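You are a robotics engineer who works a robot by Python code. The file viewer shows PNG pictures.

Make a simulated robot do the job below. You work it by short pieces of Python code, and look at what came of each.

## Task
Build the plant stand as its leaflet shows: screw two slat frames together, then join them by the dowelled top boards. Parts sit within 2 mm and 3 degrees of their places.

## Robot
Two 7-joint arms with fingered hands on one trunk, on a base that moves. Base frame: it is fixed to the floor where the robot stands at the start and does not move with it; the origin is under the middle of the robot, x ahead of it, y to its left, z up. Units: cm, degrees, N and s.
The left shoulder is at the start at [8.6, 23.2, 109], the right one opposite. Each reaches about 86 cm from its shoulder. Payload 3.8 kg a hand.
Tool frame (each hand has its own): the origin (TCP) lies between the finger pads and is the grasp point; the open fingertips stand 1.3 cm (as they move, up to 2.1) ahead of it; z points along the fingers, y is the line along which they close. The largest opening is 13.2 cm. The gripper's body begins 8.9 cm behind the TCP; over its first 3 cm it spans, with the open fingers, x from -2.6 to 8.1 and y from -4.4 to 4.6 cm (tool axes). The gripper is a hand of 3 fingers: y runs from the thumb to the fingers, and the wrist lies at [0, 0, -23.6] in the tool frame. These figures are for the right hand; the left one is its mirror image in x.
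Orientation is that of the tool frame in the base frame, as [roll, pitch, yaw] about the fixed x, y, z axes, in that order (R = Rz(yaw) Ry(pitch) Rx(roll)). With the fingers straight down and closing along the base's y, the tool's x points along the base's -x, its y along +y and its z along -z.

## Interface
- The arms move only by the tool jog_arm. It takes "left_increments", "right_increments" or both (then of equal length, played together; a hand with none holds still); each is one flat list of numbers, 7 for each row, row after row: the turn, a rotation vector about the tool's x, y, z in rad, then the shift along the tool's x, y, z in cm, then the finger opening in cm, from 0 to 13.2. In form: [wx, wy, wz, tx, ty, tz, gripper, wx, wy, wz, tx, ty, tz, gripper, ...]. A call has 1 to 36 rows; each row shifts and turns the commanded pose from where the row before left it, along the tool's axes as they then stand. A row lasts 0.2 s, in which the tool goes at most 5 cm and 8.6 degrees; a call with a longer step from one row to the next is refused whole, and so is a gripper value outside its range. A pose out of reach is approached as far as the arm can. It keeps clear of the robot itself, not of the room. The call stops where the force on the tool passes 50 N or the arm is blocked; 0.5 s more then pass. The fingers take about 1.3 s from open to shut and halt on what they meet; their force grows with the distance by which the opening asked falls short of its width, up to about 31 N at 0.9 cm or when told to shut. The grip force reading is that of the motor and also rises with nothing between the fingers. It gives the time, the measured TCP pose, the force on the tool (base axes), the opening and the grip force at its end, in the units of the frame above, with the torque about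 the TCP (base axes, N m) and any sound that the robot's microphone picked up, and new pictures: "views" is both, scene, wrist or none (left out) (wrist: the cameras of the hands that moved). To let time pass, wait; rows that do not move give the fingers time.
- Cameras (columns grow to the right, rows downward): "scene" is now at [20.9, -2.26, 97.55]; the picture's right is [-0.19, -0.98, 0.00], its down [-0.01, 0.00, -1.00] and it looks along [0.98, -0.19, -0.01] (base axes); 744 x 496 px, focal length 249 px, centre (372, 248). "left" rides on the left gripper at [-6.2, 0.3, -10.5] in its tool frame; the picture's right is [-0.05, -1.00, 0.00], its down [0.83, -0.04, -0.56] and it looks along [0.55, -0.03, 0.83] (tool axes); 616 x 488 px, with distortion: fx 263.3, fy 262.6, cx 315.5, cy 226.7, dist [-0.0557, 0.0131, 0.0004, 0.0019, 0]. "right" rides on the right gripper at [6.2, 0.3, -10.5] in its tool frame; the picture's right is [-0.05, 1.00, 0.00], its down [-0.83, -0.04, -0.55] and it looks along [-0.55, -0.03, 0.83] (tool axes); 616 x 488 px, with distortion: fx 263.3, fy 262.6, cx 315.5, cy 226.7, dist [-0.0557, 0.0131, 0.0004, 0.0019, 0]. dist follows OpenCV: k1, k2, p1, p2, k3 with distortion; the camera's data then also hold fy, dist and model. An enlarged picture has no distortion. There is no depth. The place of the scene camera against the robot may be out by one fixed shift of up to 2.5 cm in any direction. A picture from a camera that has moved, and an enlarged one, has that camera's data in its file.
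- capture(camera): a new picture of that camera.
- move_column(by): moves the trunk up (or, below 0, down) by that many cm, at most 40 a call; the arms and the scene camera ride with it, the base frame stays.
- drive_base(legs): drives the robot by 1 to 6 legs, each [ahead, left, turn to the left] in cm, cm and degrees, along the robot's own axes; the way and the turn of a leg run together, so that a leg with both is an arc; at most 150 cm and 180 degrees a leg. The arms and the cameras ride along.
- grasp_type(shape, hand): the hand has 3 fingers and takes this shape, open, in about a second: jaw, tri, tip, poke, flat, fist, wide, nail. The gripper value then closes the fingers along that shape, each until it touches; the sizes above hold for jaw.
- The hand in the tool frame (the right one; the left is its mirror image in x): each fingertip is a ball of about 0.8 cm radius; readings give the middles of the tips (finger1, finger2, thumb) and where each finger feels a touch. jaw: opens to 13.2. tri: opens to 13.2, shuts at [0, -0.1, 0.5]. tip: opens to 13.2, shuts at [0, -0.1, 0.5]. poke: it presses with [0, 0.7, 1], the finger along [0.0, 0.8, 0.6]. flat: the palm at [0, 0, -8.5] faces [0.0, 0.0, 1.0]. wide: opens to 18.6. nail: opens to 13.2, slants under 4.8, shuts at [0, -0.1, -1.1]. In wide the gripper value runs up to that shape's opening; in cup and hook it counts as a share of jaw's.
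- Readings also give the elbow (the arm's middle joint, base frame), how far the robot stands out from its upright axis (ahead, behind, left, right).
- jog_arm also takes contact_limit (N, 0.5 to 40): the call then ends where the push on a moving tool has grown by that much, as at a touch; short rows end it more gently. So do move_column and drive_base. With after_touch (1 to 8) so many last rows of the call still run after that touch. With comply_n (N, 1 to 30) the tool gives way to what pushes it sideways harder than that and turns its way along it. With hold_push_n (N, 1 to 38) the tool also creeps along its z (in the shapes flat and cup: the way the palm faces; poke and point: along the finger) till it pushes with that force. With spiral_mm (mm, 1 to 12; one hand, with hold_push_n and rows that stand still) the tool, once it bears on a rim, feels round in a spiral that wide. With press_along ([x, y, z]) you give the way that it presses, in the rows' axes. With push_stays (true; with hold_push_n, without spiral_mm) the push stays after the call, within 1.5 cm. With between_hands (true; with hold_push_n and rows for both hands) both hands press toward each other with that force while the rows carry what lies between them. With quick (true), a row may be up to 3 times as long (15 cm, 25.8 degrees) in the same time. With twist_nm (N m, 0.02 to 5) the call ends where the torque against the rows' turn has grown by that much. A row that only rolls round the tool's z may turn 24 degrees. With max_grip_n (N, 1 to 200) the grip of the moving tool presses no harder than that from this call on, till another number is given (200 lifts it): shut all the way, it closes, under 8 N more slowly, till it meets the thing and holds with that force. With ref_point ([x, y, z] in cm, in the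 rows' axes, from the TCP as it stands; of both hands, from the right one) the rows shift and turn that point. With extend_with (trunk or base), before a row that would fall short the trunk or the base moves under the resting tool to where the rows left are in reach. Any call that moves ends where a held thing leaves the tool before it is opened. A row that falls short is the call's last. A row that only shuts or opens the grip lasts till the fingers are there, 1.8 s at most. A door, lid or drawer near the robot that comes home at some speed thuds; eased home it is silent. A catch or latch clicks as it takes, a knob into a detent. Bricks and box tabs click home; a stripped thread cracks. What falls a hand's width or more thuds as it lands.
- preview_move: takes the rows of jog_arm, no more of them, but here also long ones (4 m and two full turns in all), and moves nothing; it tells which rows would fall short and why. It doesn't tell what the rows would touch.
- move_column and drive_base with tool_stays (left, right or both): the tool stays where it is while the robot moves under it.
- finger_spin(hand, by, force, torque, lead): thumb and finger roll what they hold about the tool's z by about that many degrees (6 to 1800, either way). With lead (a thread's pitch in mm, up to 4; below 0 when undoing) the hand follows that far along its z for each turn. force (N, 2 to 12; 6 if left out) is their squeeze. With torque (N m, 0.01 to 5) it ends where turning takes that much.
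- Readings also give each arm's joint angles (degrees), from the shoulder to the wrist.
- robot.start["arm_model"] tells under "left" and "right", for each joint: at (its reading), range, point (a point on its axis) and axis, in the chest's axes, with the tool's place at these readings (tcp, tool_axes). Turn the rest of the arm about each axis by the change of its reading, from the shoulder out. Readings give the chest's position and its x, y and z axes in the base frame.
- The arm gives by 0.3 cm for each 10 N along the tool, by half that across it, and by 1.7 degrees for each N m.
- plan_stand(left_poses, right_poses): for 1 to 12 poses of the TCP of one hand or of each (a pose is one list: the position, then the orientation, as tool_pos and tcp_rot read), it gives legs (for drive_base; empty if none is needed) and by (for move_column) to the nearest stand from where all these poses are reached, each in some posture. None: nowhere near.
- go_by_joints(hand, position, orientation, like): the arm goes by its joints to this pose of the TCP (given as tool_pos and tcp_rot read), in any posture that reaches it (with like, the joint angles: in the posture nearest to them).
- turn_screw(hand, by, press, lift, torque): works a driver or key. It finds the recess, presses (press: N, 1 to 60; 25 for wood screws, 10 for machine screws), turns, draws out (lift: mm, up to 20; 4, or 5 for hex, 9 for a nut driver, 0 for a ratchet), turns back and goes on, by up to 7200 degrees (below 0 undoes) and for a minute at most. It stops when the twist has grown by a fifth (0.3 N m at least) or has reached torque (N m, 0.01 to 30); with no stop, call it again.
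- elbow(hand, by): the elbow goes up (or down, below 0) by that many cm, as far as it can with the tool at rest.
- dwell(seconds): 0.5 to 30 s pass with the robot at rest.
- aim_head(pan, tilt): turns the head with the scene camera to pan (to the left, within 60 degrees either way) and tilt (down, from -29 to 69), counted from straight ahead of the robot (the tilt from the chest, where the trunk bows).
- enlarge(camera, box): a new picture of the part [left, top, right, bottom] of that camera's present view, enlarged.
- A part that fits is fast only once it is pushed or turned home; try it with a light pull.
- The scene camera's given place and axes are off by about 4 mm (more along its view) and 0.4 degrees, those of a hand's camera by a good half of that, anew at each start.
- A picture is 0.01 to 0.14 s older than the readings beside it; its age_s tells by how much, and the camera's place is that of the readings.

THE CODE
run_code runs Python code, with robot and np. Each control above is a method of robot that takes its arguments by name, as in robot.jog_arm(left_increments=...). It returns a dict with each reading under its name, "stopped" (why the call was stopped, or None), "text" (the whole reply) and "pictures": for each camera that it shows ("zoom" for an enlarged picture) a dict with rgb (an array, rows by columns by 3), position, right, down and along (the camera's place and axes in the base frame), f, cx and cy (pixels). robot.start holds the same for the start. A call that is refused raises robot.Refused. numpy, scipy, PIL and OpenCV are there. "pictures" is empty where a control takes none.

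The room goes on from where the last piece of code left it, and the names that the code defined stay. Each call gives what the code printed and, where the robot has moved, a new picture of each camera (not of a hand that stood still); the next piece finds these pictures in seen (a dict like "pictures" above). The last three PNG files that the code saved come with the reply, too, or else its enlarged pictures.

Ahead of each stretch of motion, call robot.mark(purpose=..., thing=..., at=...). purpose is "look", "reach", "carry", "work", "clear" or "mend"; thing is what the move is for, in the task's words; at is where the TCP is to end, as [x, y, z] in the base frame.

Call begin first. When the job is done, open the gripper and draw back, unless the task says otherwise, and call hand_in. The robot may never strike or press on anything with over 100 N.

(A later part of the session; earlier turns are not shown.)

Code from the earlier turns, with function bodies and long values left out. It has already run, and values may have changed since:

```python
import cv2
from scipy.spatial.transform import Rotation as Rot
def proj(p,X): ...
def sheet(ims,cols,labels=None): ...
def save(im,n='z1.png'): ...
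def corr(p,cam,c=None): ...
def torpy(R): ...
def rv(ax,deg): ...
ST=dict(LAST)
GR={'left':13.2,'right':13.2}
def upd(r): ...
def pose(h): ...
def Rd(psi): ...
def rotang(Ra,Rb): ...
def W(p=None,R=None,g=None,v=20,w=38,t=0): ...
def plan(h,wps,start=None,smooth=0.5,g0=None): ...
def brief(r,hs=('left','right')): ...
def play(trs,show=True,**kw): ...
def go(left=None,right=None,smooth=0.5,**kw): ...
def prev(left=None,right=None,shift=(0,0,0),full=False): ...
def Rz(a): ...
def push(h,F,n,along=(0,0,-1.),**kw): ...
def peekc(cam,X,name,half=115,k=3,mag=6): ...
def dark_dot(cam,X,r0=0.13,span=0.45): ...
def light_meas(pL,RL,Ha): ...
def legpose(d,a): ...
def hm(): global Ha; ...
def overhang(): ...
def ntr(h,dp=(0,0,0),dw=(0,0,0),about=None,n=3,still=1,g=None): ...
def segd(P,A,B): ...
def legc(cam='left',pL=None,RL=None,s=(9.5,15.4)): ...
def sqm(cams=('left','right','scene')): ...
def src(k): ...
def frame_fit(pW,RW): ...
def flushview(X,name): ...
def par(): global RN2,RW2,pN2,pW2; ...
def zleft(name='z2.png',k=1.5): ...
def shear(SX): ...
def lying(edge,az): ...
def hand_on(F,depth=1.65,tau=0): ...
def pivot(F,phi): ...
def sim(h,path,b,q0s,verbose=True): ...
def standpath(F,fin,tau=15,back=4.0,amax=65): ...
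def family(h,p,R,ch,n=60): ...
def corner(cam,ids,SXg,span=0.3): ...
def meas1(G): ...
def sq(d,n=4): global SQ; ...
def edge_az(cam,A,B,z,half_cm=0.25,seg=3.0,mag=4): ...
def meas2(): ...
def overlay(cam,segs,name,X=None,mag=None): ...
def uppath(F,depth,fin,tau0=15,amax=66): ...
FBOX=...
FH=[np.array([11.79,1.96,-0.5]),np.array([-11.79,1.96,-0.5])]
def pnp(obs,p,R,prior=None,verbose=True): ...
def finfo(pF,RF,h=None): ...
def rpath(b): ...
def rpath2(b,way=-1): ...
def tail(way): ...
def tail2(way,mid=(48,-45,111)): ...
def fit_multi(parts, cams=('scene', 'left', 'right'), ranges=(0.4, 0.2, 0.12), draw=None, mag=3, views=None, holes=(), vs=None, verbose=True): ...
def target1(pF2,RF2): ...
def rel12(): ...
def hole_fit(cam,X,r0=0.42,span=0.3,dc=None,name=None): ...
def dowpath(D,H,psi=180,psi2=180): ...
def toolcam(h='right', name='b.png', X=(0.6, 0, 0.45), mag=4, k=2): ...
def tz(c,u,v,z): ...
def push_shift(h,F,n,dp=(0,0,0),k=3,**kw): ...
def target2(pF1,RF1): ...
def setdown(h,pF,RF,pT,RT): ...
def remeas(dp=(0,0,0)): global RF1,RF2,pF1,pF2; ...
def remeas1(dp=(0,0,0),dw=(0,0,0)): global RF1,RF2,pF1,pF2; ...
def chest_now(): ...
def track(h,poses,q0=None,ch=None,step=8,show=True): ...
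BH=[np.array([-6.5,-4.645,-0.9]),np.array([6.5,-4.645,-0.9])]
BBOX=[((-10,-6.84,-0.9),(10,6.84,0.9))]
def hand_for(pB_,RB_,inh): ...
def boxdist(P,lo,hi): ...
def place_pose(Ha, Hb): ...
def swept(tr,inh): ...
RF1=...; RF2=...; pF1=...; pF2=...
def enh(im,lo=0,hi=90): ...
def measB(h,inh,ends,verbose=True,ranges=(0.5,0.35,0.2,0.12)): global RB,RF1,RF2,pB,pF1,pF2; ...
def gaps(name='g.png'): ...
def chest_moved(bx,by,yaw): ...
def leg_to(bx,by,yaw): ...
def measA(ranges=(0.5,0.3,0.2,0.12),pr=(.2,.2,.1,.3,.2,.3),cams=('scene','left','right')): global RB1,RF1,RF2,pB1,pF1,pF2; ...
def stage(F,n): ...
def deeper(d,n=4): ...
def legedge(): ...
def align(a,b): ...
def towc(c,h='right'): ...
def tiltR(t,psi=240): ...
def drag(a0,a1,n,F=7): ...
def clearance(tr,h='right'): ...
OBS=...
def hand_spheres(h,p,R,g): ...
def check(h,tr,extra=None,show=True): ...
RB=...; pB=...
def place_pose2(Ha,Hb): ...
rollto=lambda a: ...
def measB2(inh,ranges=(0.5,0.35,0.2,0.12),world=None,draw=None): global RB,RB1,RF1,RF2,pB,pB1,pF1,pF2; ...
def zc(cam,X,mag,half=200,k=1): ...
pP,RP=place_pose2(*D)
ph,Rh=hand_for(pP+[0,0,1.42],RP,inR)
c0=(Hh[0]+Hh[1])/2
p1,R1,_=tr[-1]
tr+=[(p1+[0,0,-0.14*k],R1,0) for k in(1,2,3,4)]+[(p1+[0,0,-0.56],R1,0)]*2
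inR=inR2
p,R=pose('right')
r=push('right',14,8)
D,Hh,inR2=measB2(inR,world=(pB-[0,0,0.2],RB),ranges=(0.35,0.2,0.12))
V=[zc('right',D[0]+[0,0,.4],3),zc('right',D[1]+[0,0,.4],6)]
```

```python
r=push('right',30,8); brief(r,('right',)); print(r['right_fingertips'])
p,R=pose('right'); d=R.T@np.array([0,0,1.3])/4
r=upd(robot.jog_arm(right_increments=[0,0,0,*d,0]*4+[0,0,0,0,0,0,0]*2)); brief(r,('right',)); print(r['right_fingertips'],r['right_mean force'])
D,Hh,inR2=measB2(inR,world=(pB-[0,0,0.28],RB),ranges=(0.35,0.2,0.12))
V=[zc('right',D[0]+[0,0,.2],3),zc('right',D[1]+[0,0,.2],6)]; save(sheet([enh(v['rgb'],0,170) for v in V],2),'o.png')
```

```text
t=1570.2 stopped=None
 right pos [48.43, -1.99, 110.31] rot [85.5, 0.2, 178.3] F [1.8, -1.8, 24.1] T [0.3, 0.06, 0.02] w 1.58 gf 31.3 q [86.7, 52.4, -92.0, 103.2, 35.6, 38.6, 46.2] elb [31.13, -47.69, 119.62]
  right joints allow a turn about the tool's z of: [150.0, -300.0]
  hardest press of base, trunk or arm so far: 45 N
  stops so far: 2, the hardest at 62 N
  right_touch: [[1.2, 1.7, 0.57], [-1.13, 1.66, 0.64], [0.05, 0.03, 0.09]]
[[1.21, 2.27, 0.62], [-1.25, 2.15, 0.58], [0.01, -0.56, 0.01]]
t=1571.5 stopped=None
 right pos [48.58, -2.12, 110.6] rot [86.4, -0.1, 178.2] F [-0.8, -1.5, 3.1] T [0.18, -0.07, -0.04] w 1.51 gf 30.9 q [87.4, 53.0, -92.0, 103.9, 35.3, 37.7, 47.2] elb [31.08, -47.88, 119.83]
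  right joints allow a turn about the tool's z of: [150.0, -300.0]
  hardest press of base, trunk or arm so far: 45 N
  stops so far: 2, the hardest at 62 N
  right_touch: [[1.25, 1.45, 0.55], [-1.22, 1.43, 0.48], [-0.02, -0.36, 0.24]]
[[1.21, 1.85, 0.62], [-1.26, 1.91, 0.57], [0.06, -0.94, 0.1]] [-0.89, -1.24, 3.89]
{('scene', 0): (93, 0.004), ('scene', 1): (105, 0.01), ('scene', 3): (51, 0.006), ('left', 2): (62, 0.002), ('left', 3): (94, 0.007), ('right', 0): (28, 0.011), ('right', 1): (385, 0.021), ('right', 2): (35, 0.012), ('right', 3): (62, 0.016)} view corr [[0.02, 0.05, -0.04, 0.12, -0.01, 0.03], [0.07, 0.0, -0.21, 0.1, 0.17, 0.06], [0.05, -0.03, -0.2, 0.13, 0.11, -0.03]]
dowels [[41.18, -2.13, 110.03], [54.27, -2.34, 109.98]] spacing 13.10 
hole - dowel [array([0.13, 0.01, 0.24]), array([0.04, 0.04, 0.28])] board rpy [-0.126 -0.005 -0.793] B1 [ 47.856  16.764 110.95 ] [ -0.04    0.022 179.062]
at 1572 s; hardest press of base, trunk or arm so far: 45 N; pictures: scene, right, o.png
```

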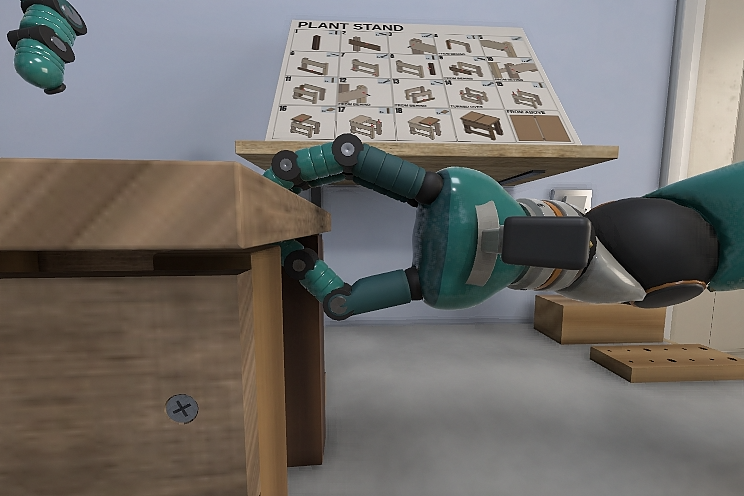

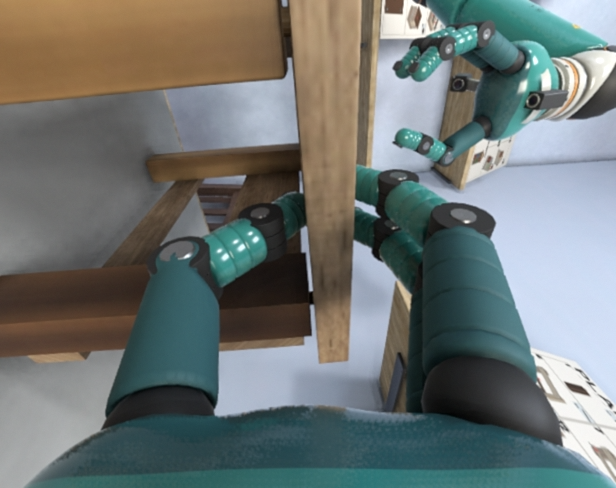

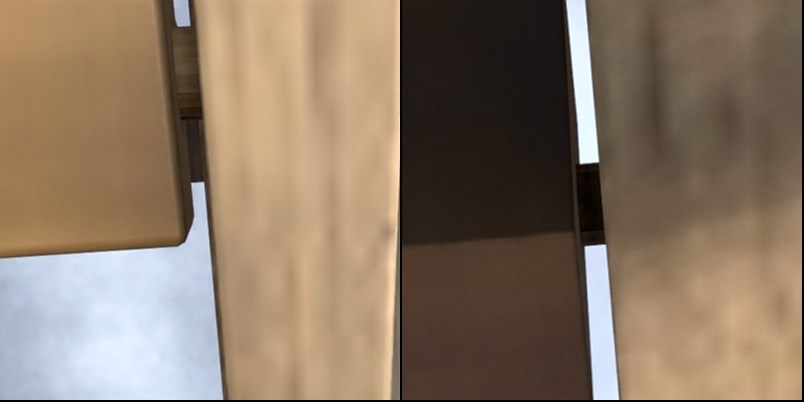

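```python
p,R=pose('right'); Pn=np.array([D[0][0]+0.1,D[0][1]+0.55,114.3]); Pf=np.array([D[1][0],D[1][1]+0.55,114.3])
robot.mark(purpose='work',thing='second top board',at=(Pn-[0,0,1]).round(1).tolist())
wR=[W(None,None,4.5,t=0.6),W(p+[-0.6,0,0.95],None,4.5,t=0.6)]
wL=[W((44,6,118.5),Rd(225),1.3,v=20,w=38),W(Pn+[0,0.8,2.2],Rd(184),1.3,v=18,w=38),W(Pn,Rd(180),1.3,v=6)]
trL=plan('left',wL,smooth=0.4); bL=check('left',trL)
r=prev(left=wL+[W(Pf,Rd(180)),W(Pf-[0,0,2],Rd(180))])
if 'every row' in r['text']:
    r=play({'left':trL,'right':plan('right',wR,smooth=0.4)}); print(r['right_fingertips'],r['left_fingertips'])
```

```text
left {'shelf': 11.1, 'bracket': 30.2, 'frames': -0.0, 'table': 19.8, 'driver': 47.5}
every row is in reach
left fingertips at the last pose, as now bent (base frame): [[55.5, 1.1, 112.0], [53.1, 1.1, 112.0], [54.3, -4.6, 112.1]]
t=1575.5 stopped=None
 left pos [41.37, -1.59, 114.53] rot [-179.8, 0.4, 180.0] F [-0.3, 0.0, -0.6] T [0.03, 0.01, -0.02] w 1.31 gf 0.1 q [110.5, 54.3, -64.4, 115.3, -63.2, 97.3, 8.8] elb [43.1, 27.83, 132.85]
 right pos [47.97, -1.9, 111.13] rot [87.1, 0.0, 178.2] F [-0.5, -0.1, 0.0] T [-0.02, 0.04, -0.02] w 4.46 gf 0.1 q [88.2, 54.1, -91.9, 105.8, 35.3, 36.3, 47.7] elb [30.71, -48.31, 120.44]
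  left joints allow a turn about the tool's z of: [180.0, -210.0]
  right joints allow a turn about the tool's z of: [150.0, -300.0]
  hardest press of base, trunk or arm so far: 45 N
  stops so far: 2, the hardest at 62 N
  left err [ 0.092 -0.008  0.23 ] 0.45 deg
  right err [-0.01  0.22 -0.42] 0.71 deg
[[1.2, 3.06, 0.56], [-1.2, 3.14, 0.56], [-0.01, -3.13, 0.47]] [[-1.15, 1.48, 0.47], [1.14, 1.39, 0.47], [-0.07, -1.59, 0.47]]
at 1576 s; hardest press of base, trunk or arm so far: 45 N; pictures: scene, right, left
```

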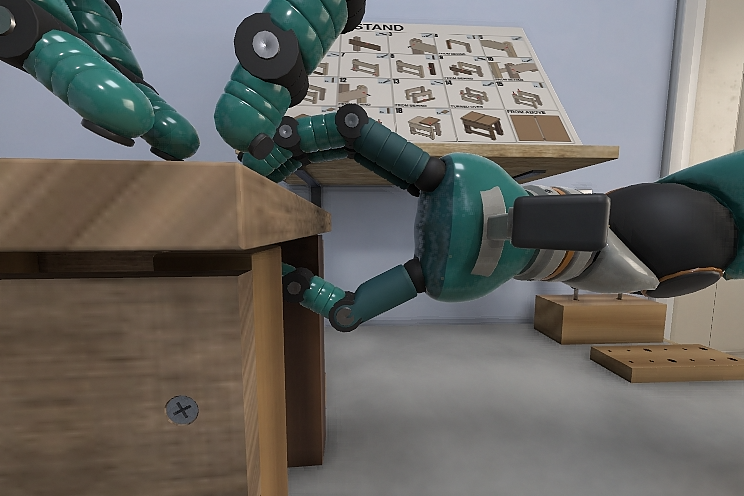

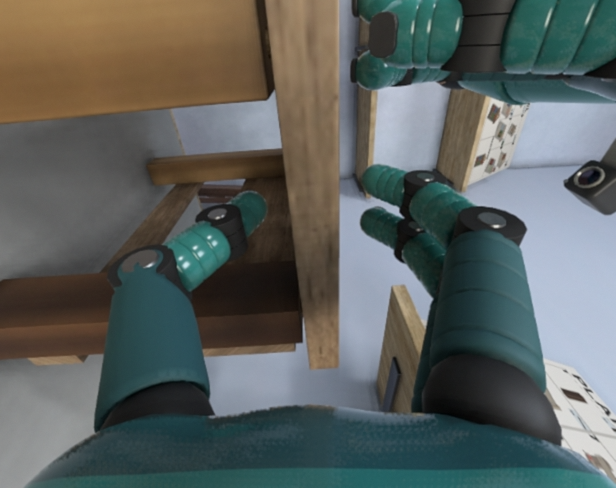

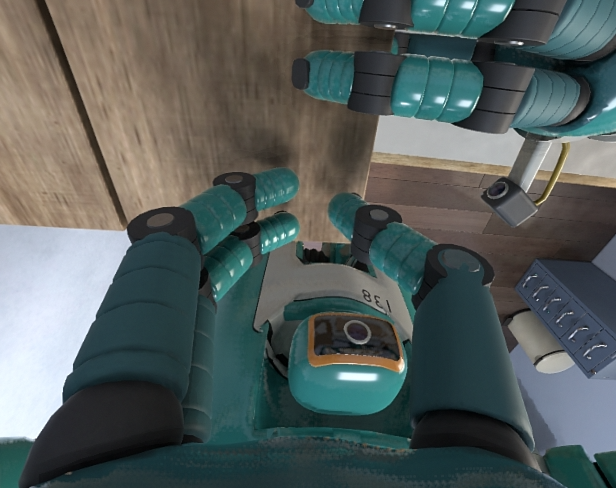

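```python
def gaps2(name='g.png'):
    ims=[peekc('right',Dd+[0,-1.0,0.05],None,half=200,k=1,mag=m)['rgb'] for Dd,m in zip(D,(3,6))]
    save(sheet([enh(i,0,170) for i in ims],2),name)
r=push('left',12,6); brief(r,('left',))
r=push('left',31,7); brief(r,('left',)); print(r['left_fingertips'])
gaps2()
```

```text
t=1577.1 stopped=None
 left pos [41.28, -1.56, 113.43] rot [-179.5, 0.5, -179.9] F [0.2, 0.7, 12.7] T [0.02, 0.02, 0.01] w 1.39 gf 0.2 q [109.3, 54.2, -64.7, 116.3, -64.5, 96.4, 9.2] elb [43.1, 28.22, 132.3]
  left joints allow a turn about the tool's z of: [190.0, -210.0]
  hardest press of base, trunk or arm so far: 45 N
  stops so far: 2, the hardest at 62 N
  left_touch: [[-0.95, 1.27, 1.35], [1.24, 1.34, 1.42], [0.2, -1.72, 1.43]]
t=1578.9 stopped=None
 left pos [41.26, -1.71, 113.27] rot [-179.5, 0.8, -180.0] F [-2.2, 2.9, 29.0] T [0.1, -0.03, 0.0] w 1.39 gf 0.0 q [109.1, 54.2, -64.8, 116.8, -64.9, 96.1, 9.5] elb [43.11, 28.18, 131.97]
  left joints allow a turn about the tool's z of: [190.0, -210.0]
  hardest press of base, trunk or arm so far: 45 N
  stops so far: 2, the hardest at 62 N
  left_touch: [[-1.22, 1.39, 1.36], [1.07, 1.23, 1.45], [-0.03, -1.81, 1.43]]
[[-1.17, 1.42, 0.48], [1.14, 1.39, 0.47], [0.03, -1.68, 0.43]]
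at 1579 s; hardest press of base, trunk or arm so far: 45 N; pictures: scene, left, g.png
```

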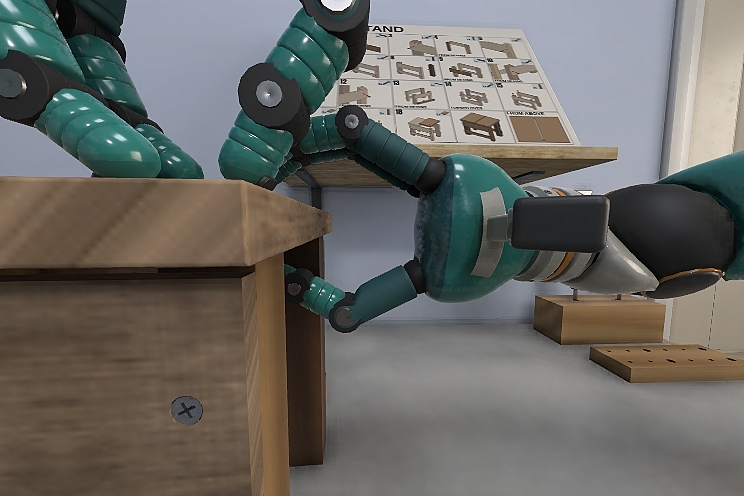

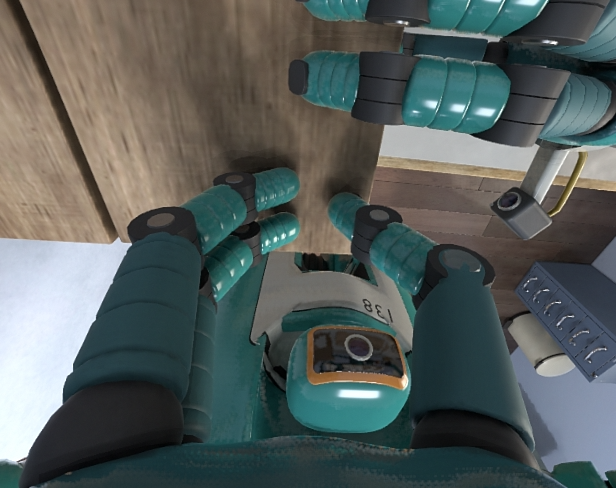

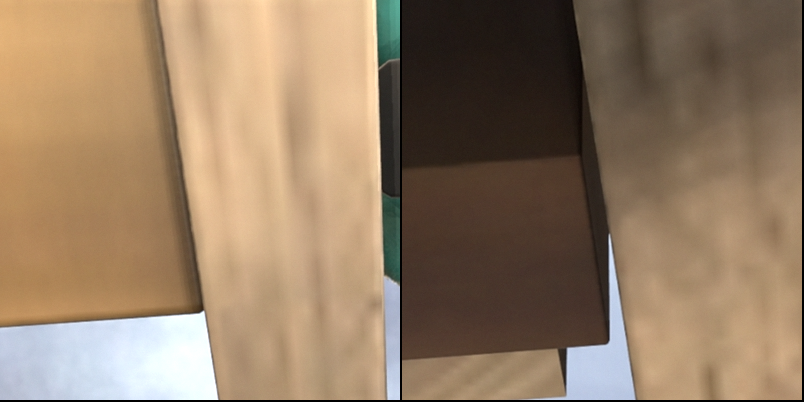

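```python
p,R=pose('left'); cz=np.array([0,0,1.4]); Pf=np.array([D[1][0]-0.1,D[1][1]+0.45,114.4]); Rf=rv([0,1,0],-2)@Rd(180)
robot.mark(purpose='work',thing='second top board',at=(Pf-[0,0,1]).round(1).tolist())
wL=[W(p+[0,0,1.3]+cz,Rd(180),1.3,v=6),W(np.array([43,4.5,115.5])+cz,Rd(180),1.3,v=18),W(np.array([52,4.5,115.5])+cz,Rf,1.3,v=20),W(Pf+[0,0.8,0.9]+cz,Rf,1.3,v=16),W(Pf+cz,Rf,1.3,v=5)]
tr=plan('left',wL,smooth=0.35); cam=np.array([a-cz+b@[-8.1,0,-8.9] for a,b,g in tr]); print(cam.max(0),cam.min(0)); assert cam[:,0].max()<62.4 and cam[:,2].min()>120.7
r=play({'left':tr}); print(pose('left')[0]-Pf)
```

```text
[ 61.957   4.466 124.625] [ 49.235  -1.887 120.882]
t=1582.4 stopped=None
 left pos [54.32, -1.61, 114.22] rot [179.9, 1.5, -179.9] F [0.6, 0.1, 0.2] T [-0.02, 0.0, 0.01] w 1.28 gf 0.0 q [109.5, 50.3, -71.4, 90.3, -71.6, 99.7, -14.2] elb [43.85, 25.84, 131.85]
  left joints allow a turn about the tool's z of: [160.0, -220.0]
  hardest press of base, trunk or arm so far: 45 N
  stops so far: 2, the hardest at 62 N
  left err [ 0.147  0.277 -1.58 ] 0.52 deg
[ 0.147  0.277 -0.18 ]
at 1582 s; hardest press of base, trunk or arm so far: 45 N; pictures: scene, left
```

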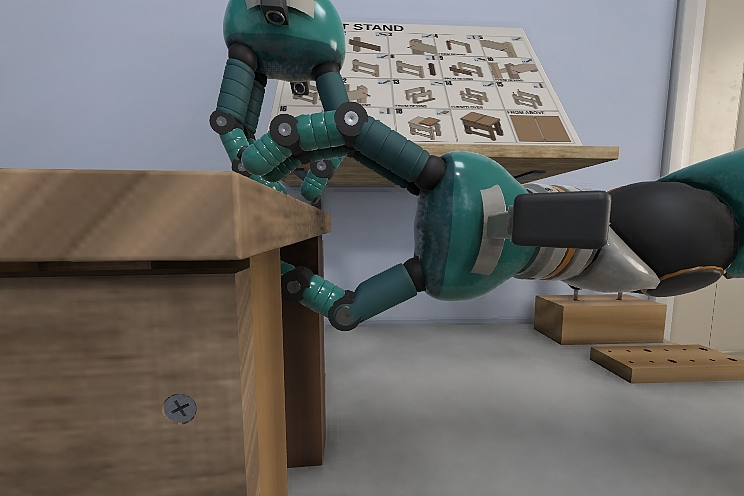

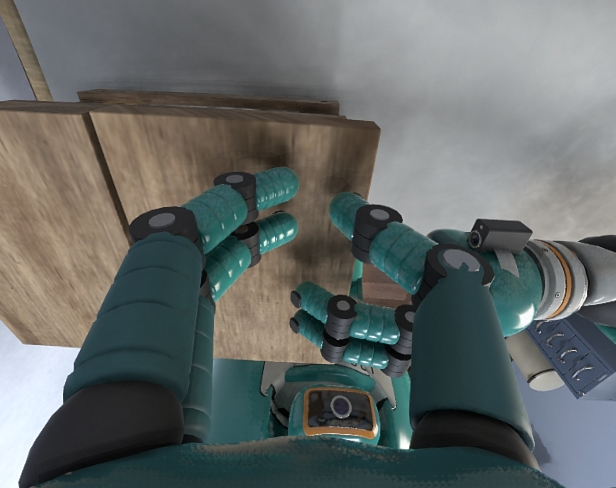

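```python
print(pose('left')); print(pose('right')); print(GR); print(D)
```

```text
(array([ 54.32,  -1.61, 114.22]), array([[-1.   , -0.002,  0.026],
       [-0.002,  1.   ,  0.002],
       [-0.026,  0.002, -1.   ]]))
(array([ 47.88,  -1.97, 111.35]), array([[-1.   , -0.002,  0.031],
       [ 0.031, -0.051,  0.998],
       [-0.   ,  0.999,  0.051]]))
{'left': 1.3, 'right': 4.5}
[array([ 41.178,  -2.132, 110.028]), array([ 54.273,  -2.337, 109.979])]
at 1582 s; hardest press of base, trunk or arm so far: 45 N; pictures: none, as the robot has not moved
```

```python
robot.mark(purpose='work',thing='second top board',at=[54.3,-1.6,113.2])
r=push('left',12,6); brief(r)
r=push('left',31,7); brief(r)
gaps2()
```

```text
t=1583.8 stopped=None
 left pos [54.3, -1.74, 113.31] rot [-179.8, 1.6, -179.8] F [0.6, 0.8, 12.4] T [0.01, 0.09, 0.01] w 1.35 gf 0.0 q [108.4, 50.5, -71.5, 91.3, -72.3, 98.5, -13.8] elb [44.19, 26.15, 131.56]
 right pos [47.96, -2.0, 111.26] rot [87.1, 0.0, 178.2] F [-1.1, 0.3, -0.5] T [-0.03, 0.0, 0.01] w 4.46 gf 0.1 q [88.1, 54.0, -91.9, 105.8, 35.3, 36.3, 47.8] elb [30.83, -48.35, 120.48]
  left joints allow a turn about the tool's z of: [160.0, -190.0]
  hardest press of base, trunk or arm so far: 45 N
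  stops so far: 2, the hardest at 62 N
  left_touch: [[-0.65, 1.42, 1.43], [1.61, 1.34, 1.41], [0.5, -1.83, 1.39]]
t=1585.7 stopped=None
 left pos [54.31, -1.7, 112.84] rot [-179.6, 1.7, -180.0] F [0.8, 0.1, 25.0] T [-0.02, 0.17, 0.0] w 1.36 gf 3.3 q [108.0, 50.5, -71.4, 91.7, -72.6, 98.0, -13.7] elb [44.19, 26.26, 130.93]
 right pos [47.77, -1.81, 111.25] rot [87.1, 0.0, 178.2] F [-0.6, -0.5, -0.7] T [0.02, 0.0, 0.01] w 4.46 gf 0.2 q [88.2, 54.0, -91.9, 105.8, 35.4, 36.3, 47.8] elb [30.83, -48.35, 120.48]
  left joints allow a turn about the tool's z of: [160.0, -190.0]
  hardest press of base, trunk or arm so far: 45 N
  stops so far: 2, the hardest at 62 N
  left_touch: [[-0.67, 0.68, 1.2], [1.6, 0.8, 1.02], [0.5, -1.08, 1.2]]
at 1586 s; hardest press of base, trunk or arm so far: 45 N; pictures: scene, left, g.png
```

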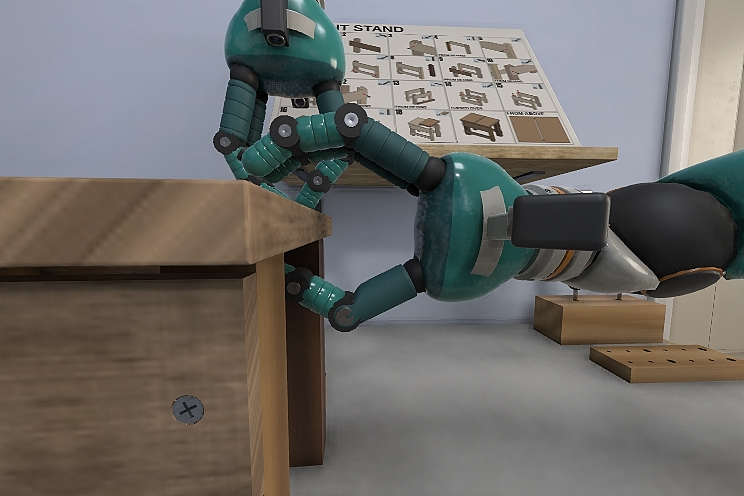

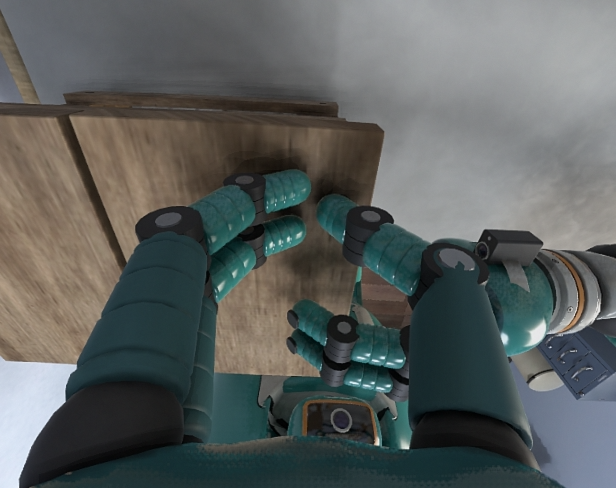

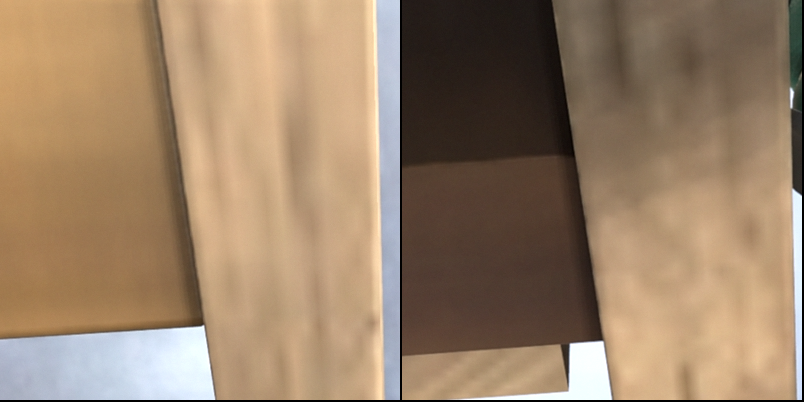

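```python
D_,Hh,_=measB2(inR,world=(pB,RB),ranges=(0.35,0.2,0.12))
ims=[peekc('right',Dd+[dx,-1.9,0.0],None,half=200,k=2,mag=6)['rgb'] for Dd,dx in zip(D,(1.0,-1.0))]
save(sheet([enh(i,0,200) for i in ims],2),'g.png')
z=robot.capture(camera='right')['pictures']['right']; save(z['rgb'],'r.png')
```

```text
{('scene', 0): (82, 0.005), ('scene', 1): (105, 0.015), ('scene', 3): (46, 0.003), ('left', 1): (192, 0.014), ('left', 2): (38, 0.004), ('left', 3): (70, 0.017), ('right', 0): (22, 0.001), ('right', 1): (281, 0.016), ('right', 3): (62, 0.007)} view corr [[-0.04, -0.08, -0.02, -0.09, -0.01, -0.01], [-0.06, 0.1, -0.06, 0.02, 0.07, -0.03], [0.07, -0.05, -0.03, -0.0, 0.01, 0.11]]
dowels [[41.12, -2.15, 109.96], [54.25, -2.31, 109.97]] spacing 13.13 
hole - dowel [array([0.22, 0.06, 0.14]), array([0.09, 0.04, 0.07])] board rpy [-0.132  0.277 -0.788] B1 [ 47.987  16.669 110.928] [ -0.106   0.012 179.181]
at 1586 s; hardest press of base, trunk or arm so far: 45 N; pictures: g.png, r.png
```

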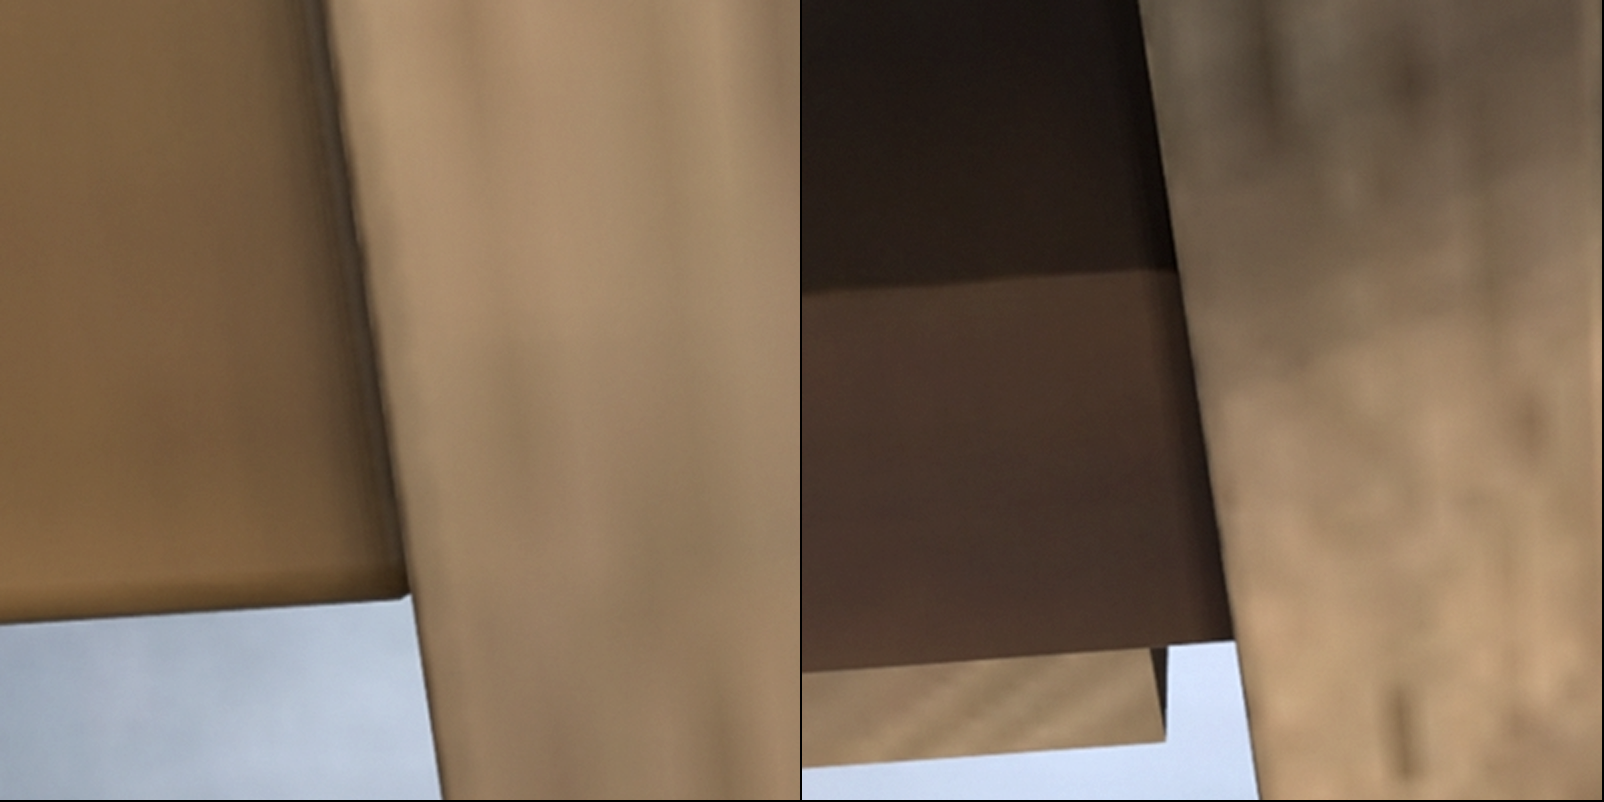

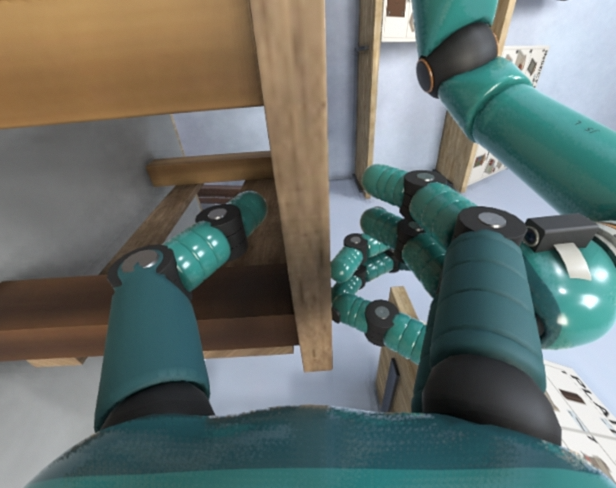

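```python
a=peekc('scene',D[0]+[0,-2.0,0],None,half=200,k=2,mag=6)['rgb']
b=peekc('scene',D[1]+[0,-2.0,0],None,half=200,k=2,mag=6)['rgb']
save(sheet([enh(a,0,200),enh(b,0,200)],2),'g.png')
print(pF1,RF1,pF2,RF2,pB,RB,BBOX,FBOX,BH,FH)
```

```text
[ 39.194   9.648 109.503] [[ 0.003  1.    -0.001]
 [ 1.    -0.003  0.003]
 [ 0.003 -0.001 -1.   ]] [ 56.293   9.463 109.475] [[-0.007 -1.    -0.002]
 [-1.     0.007  0.001]
 [-0.001  0.002 -1.   ]] [ 47.914   2.463 110.964] [[ 1.     0.014  0.005]
 [-0.014  1.     0.002]
 [-0.005 -0.002  1.   ]] [((-10, -6.84, -0.9), (10, 6.84, 0.9))] [((-13.35, -0.46, 0), (13.35, 0.46, 7.0)), ((-13.35, -0.46, 13.38), (13.35, 0.46, 16.48)), ((9.34, 0.46, -0.5), (13.34, 3.46, 19.4)), ((-13.34, 0.46, -0.5), (-10.64, 3.46, 19.4))] [array([-6.5  , -4.645, -0.9  ]), array([ 6.5  , -4.645, -0.9  ])] [array([11.79,  1.96, -0.5 ]), array([-11.79,   1.96,  -0.5 ])]
at 1586 s; hardest press of base, trunk or arm so far: 45 N; pictures: g.png
```

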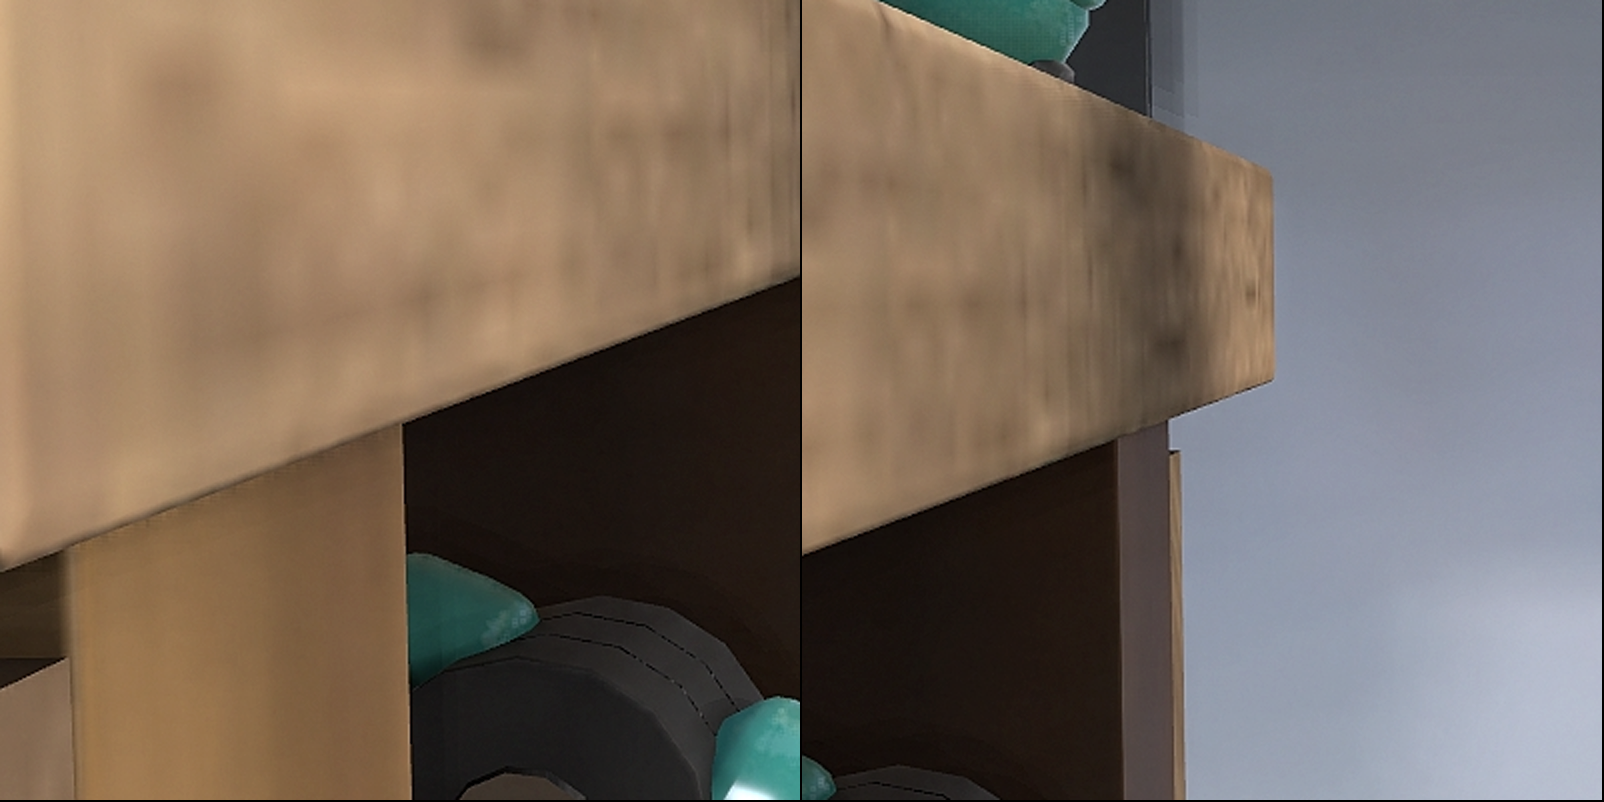

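```python
cb_far=pB+RB@np.array([10,-6.84,-0.9]); cb_near=pB+RB@np.array([-10,-6.84,-0.9])
cs_near=pF1+RF1@np.array([-13.35,-0.46,0]); cs_far=pF2+RF2@np.array([13.35,-0.46,0])
print(cb_far,cs_far,cb_near,cs_near)
outs=[]
for cb,cs,mag,k in((cb_near,cs_near,4,2),(cb_far,cs_far,6,4)):
    z=peekc('scene',(cb+cs)/2,None,half=400//k,k=k,mag=mag); c=corr(z,'scene'); im=enh(z['rgb'],0,200).copy()
    for X in(cb,cs):
        for dz,col in((0,(255,0,0)),(-0.1,(0,255,0)),(0.1,(0,0,255))):
            u,v=proj(c,X+[0,0,dz])[0]; cv2.circle(im,(int(round(u)),int(round(v))),2,col,-1)
        print(proj(c,X)[0], proj(c,X+[0,0,.1])[0]-proj(c,X)[0])
    outs.append(im)
save(sheet(outs,2),'g.png')
```

```text
[ 57.814  -4.516 110.032] [ 56.661  -3.89  109.467] [ 37.816  -4.24  110.128] [ 38.699  -3.701 109.462]
[431.947 308.602] [ -1.571 -36.986]
[376.811 482.402] [ -1.424 -31.482]
[488.313 328.644] [ -0.312 -23.732]
[311.362 478.89 ] [ -0.39  -24.811]
at 1586 s; hardest press of base, trunk or arm so far: 45 N; pictures: g.png
```

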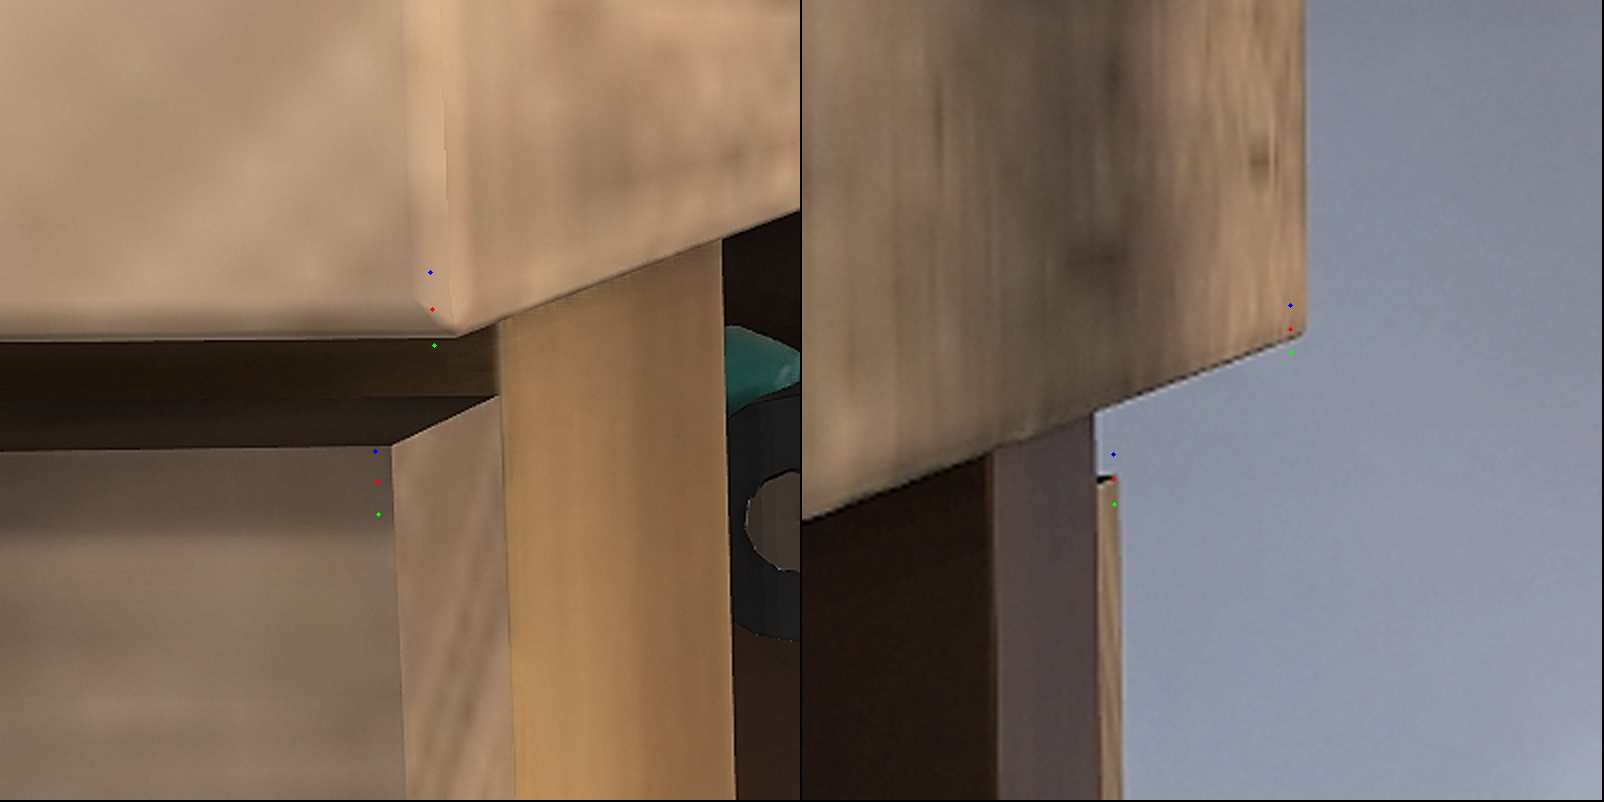

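```python
pL,RL=pose('left'); print(pL,torpy(RL))
wl=[W([54.0,-1.4,116.3],RL,v=12),W([51.5,5,118],RL,g=4,v=18),W([44,20,121],RL,g=8,v=22),W([40,36,119],RL,g=10,v=22)]
tr=plan('left',wl); check('left',tr); print(len(tr))
r=prev(left=wl); print(r['text'] if isinstance(r,dict) else r)
print(OBS)
```

```text
[ 54.31  -1.7  112.84] [-179.6    1.7 -180. ]
left {'shelf': 1.0, 'bracket': 24.3, 'frames': -1.5, 'table': 18.3, 'driver': 41.5}
15
every row is in reach
left fingertips at the last pose, as now bent (base frame): [[41.0, 36.8, 118.2], [38.6, 36.9, 118.2], [39.8, 34.9, 118.3]]
every row is in reach
left fingertips at the last pose, as now bent (base frame): [[41.0, 36.8, 118.2], [38.6, 36.9, 118.2], [39.8, 34.9, 118.3]]
{'shelf': ((61.5, -41, 119.2), (90, 7, 121)), 'bracket': ((67, -33, 113), (90, -27, 119.2)), 'frames': ((37.8, -3.9, 90), (58, 24, 111.9)), 'table': ((35, -66, 0), (90, 33, 92.1)), 'driver': ((71, -62, 90), (79, -44, 114))}
at 1586 s; hardest press of base, trunk or arm so far: 45 N; pictures: scene
```

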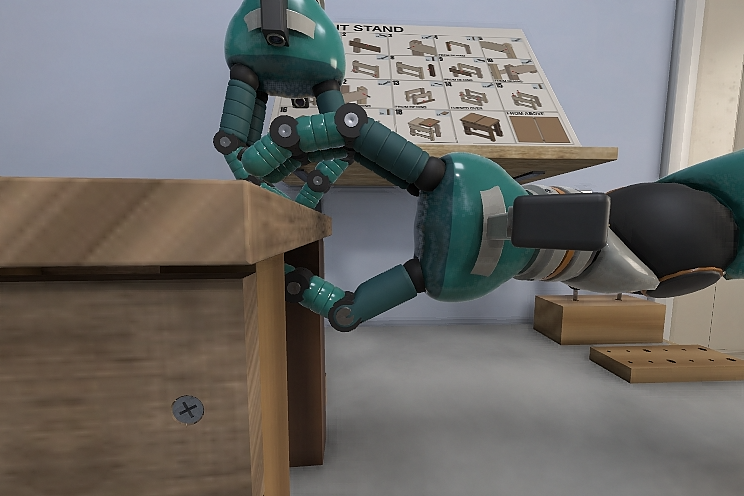

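```python
wl=[W([54.0,-1.4,116.3],RL,v=12),W([51.5,5,118.5],RL,g=4,v=18),W([43,22,122.5],RL,g=9,v=22)]
robot.mark(purpose='clear',thing='second top board',at=[43,22,121.5])
r=go(left=wl); brief(r)
assert r['stopped'] is None
robot.mark(purpose='work',thing='second top board (light pull to check the fit)',at=[47.9,-1.9,112.8])
r=push('right',5.2,9,along=(0,0,1.)); brief(r)
gaps2()
```

```text
t=1589.0 stopped=None
 left pos [42.93, 21.86, 121.8] rot [179.8, 1.7, -179.8] F [0.3, -0.5, 0.0] T [-0.02, 0.0, -0.03] w 8.94 gf 0.0 q [107.9, 94.6, -59.5, 117.0, -55.3, 110.9, -24.9] elb [28.91, 45.37, 132.84]
  left joints allow a turn about the tool's z of: [150.0, -200.0]
  hardest press of base, trunk or arm so far: 45 N
  stops so far: 2, the hardest at 62 N
  left err [-0.07 -0.14 -0.7 ] 0.64 deg
t=1589.0 stopped=None
 left pos [42.93, 21.86, 121.8] rot [179.8, 1.7, -179.8] F [0.3, -0.5, 0.0] T [-0.02, 0.0, -0.03] w 8.94 gf 0.0 q [107.9, 94.6, -59.5, 117.0, -55.3, 110.9, -24.9] elb [28.91, 45.37, 132.84]
 right pos [47.8, -1.94, 111.55] rot [87.1, 0.0, 178.2] F [-0.9, -0.4, -0.3] T [0.04, -0.03, -0.02] w 4.46 gf 0.1 q [88.3, 54.1, -91.8, 106.0, 35.4, 36.1, 47.9] elb [30.84, -47.73, 121.16]
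  left joints allow a turn about the tool's z of: [150.0, -200.0]
  hardest press of base, trunk or arm so far: 45 N
  stops so far: 2, the hardest at 62 N
t=1591.3 stopped=None
 left pos [42.96, 21.87, 121.79] rot [179.9, 1.7, -179.8] F [0.1, 0.2, 0.1] T [0.02, 0.01, 0.01] w 8.94 gf 0.1 q [107.9, 94.6, -59.5, 117.0, -55.2, 110.9, -24.9] elb [28.91, 45.37, 132.84]
 right pos [47.77, -1.98, 112.84] rot [87.2, 0.4, 178.2] F [0.1, -0.3, -6.3] T [-0.01, 0.03, -0.01] w 4.76 gf 0.0 q [89.7, 55.0, -91.4, 106.9, 35.5, 35.5, 49.0] elb [30.61, -48.21, 121.62]
  right joints allow a turn about the tool's z of: [150.0, -300.0]
  hardest press of base, trunk or arm so far: 45 N
  stops so far: 2, the hardest at 62 N
  right_touch: [-, -, [0.01, -2.88, 0.39]]
at 1591 s; hardest press of base, trunk or arm so far: 45 N; pictures: scene, right, left, g.png
```

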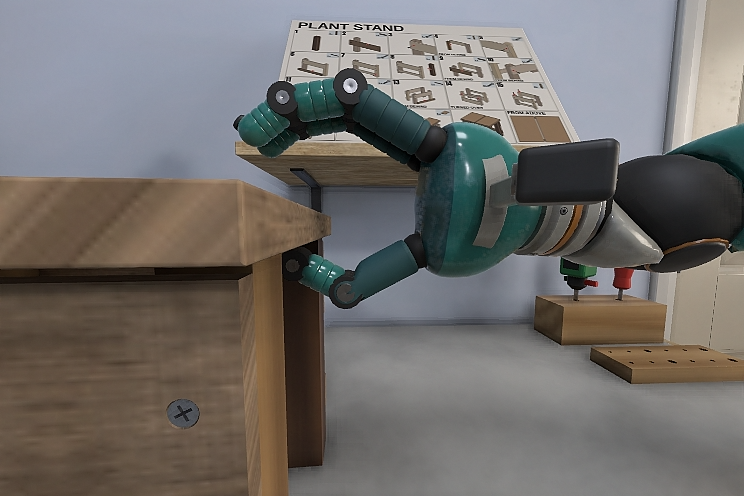

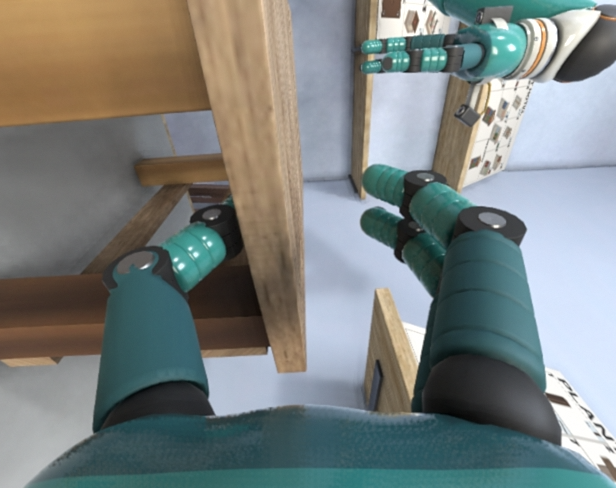

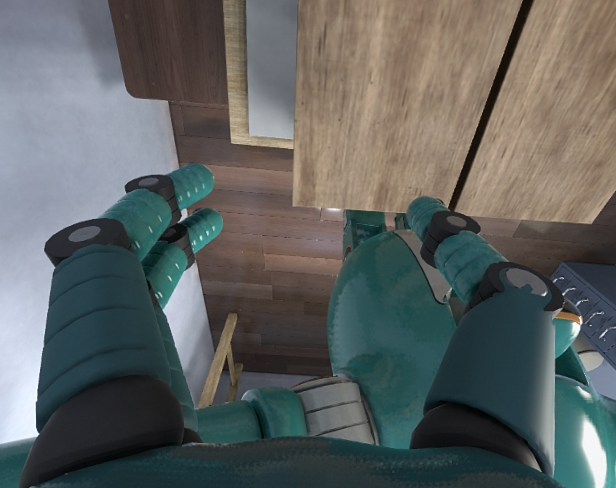

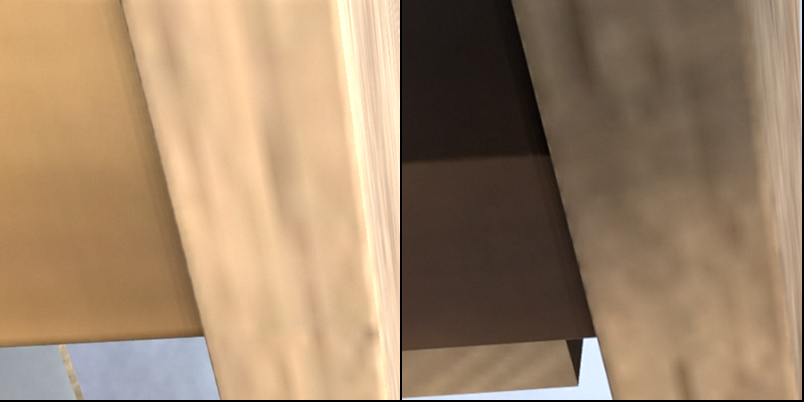

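```python
pR,RR=pose('right'); print(pR)
wr=[W([47.8,-2.3,111.0],RR,v=8),W([47.6,-11,111.0],RR,v=14),W([44,-21,113],RR,g=9,v=18)]
tr=plan('right',wr,smooth=0.4); check('right',tr)
print(np.round([t[0] for t in tr],1))
r=prev(right=wr)
assert 'every row' in r['text']
robot.mark(purpose='clear',thing='plant stand',at=[44,-21,113])
r=go(right=wr,smooth=0.4); brief(r)
```

```text
[ 47.77  -1.98 112.84]
right {'shelf': 10.9, 'bracket': 15.4, 'frames': -1.1, 'table': 11.2, 'driver': 21.8}
[[ 47.8  -2.  112.8]
 [ 47.8  -2.  112.4]
 [ 47.8  -2.6 111.6]
 [ 47.8  -4.2 111.1]
 [ 47.7  -6.7 111. ]
 [ 47.6  -9.2 111. ]
 [ 47.1 -12.  111.3]
 [ 46.2 -14.9 111.8]
 [ 45.1 -18.  112.4]
 [ 44.3 -20.2 112.8]
 [ 44.  -21.  113. ]]
every row is in reach
right fingertips at the last pose, as now bent (base frame): [[42.8, -20.6, 116.0], [45.2, -20.7, 116.0], [44.0, -20.3, 109.4]]
t=1594.4 stopped=None
 right pos [44.07, -21.05, 112.87] rot [87.0, 0.6, 178.0] F [-0.3, -0.2, -0.7] T [-0.02, 0.0, -0.04] w 8.85 gf 0.1 q [88.1, 80.6, -99.1, 106.9, 24.2, 61.4, 56.7] elb [19.32, -56.54, 124.98]
  right joints allow a turn about the tool's z of: [130.0, -310.0]
  hardest press of base, trunk or arm so far: 45 N
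  stops so far: 2, the hardest at 62 N
  right err [ 0.07 -0.05 -0.13] 0.35 deg
t=1594.4 stopped=None
 left pos [42.91, 21.94, 121.84] rot [179.8, 1.6, -179.8] F [0.9, 0.5, -0.5] T [-0.01, 0.03, 0.02] w 8.94 gf 0.1 q [108.4, 94.7, -59.2, 116.8, -54.9, 111.3, -24.7] elb [28.97, 45.9, 133.01]
 right pos [44.07, -21.05, 112.87] rot [87.0, 0.6, 178.0] F [-0.3, -0.2, -0.7] T [-0.02, 0.0, -0.04] w 8.85 gf 0.1 q [88.1, 80.6, -99.1, 106.9, 24.2, 61.4, 56.7] elb [19.32, -56.54, 124.98]
  right joints allow a turn about the tool's z of: [130.0, -310.0]
  hardest press of base, trunk or arm so far: 45 N
  stops so far: 2, the hardest at 62 N
at 1594 s; hardest press of base, trunk or arm so far: 45 N; pictures: scene, right
```

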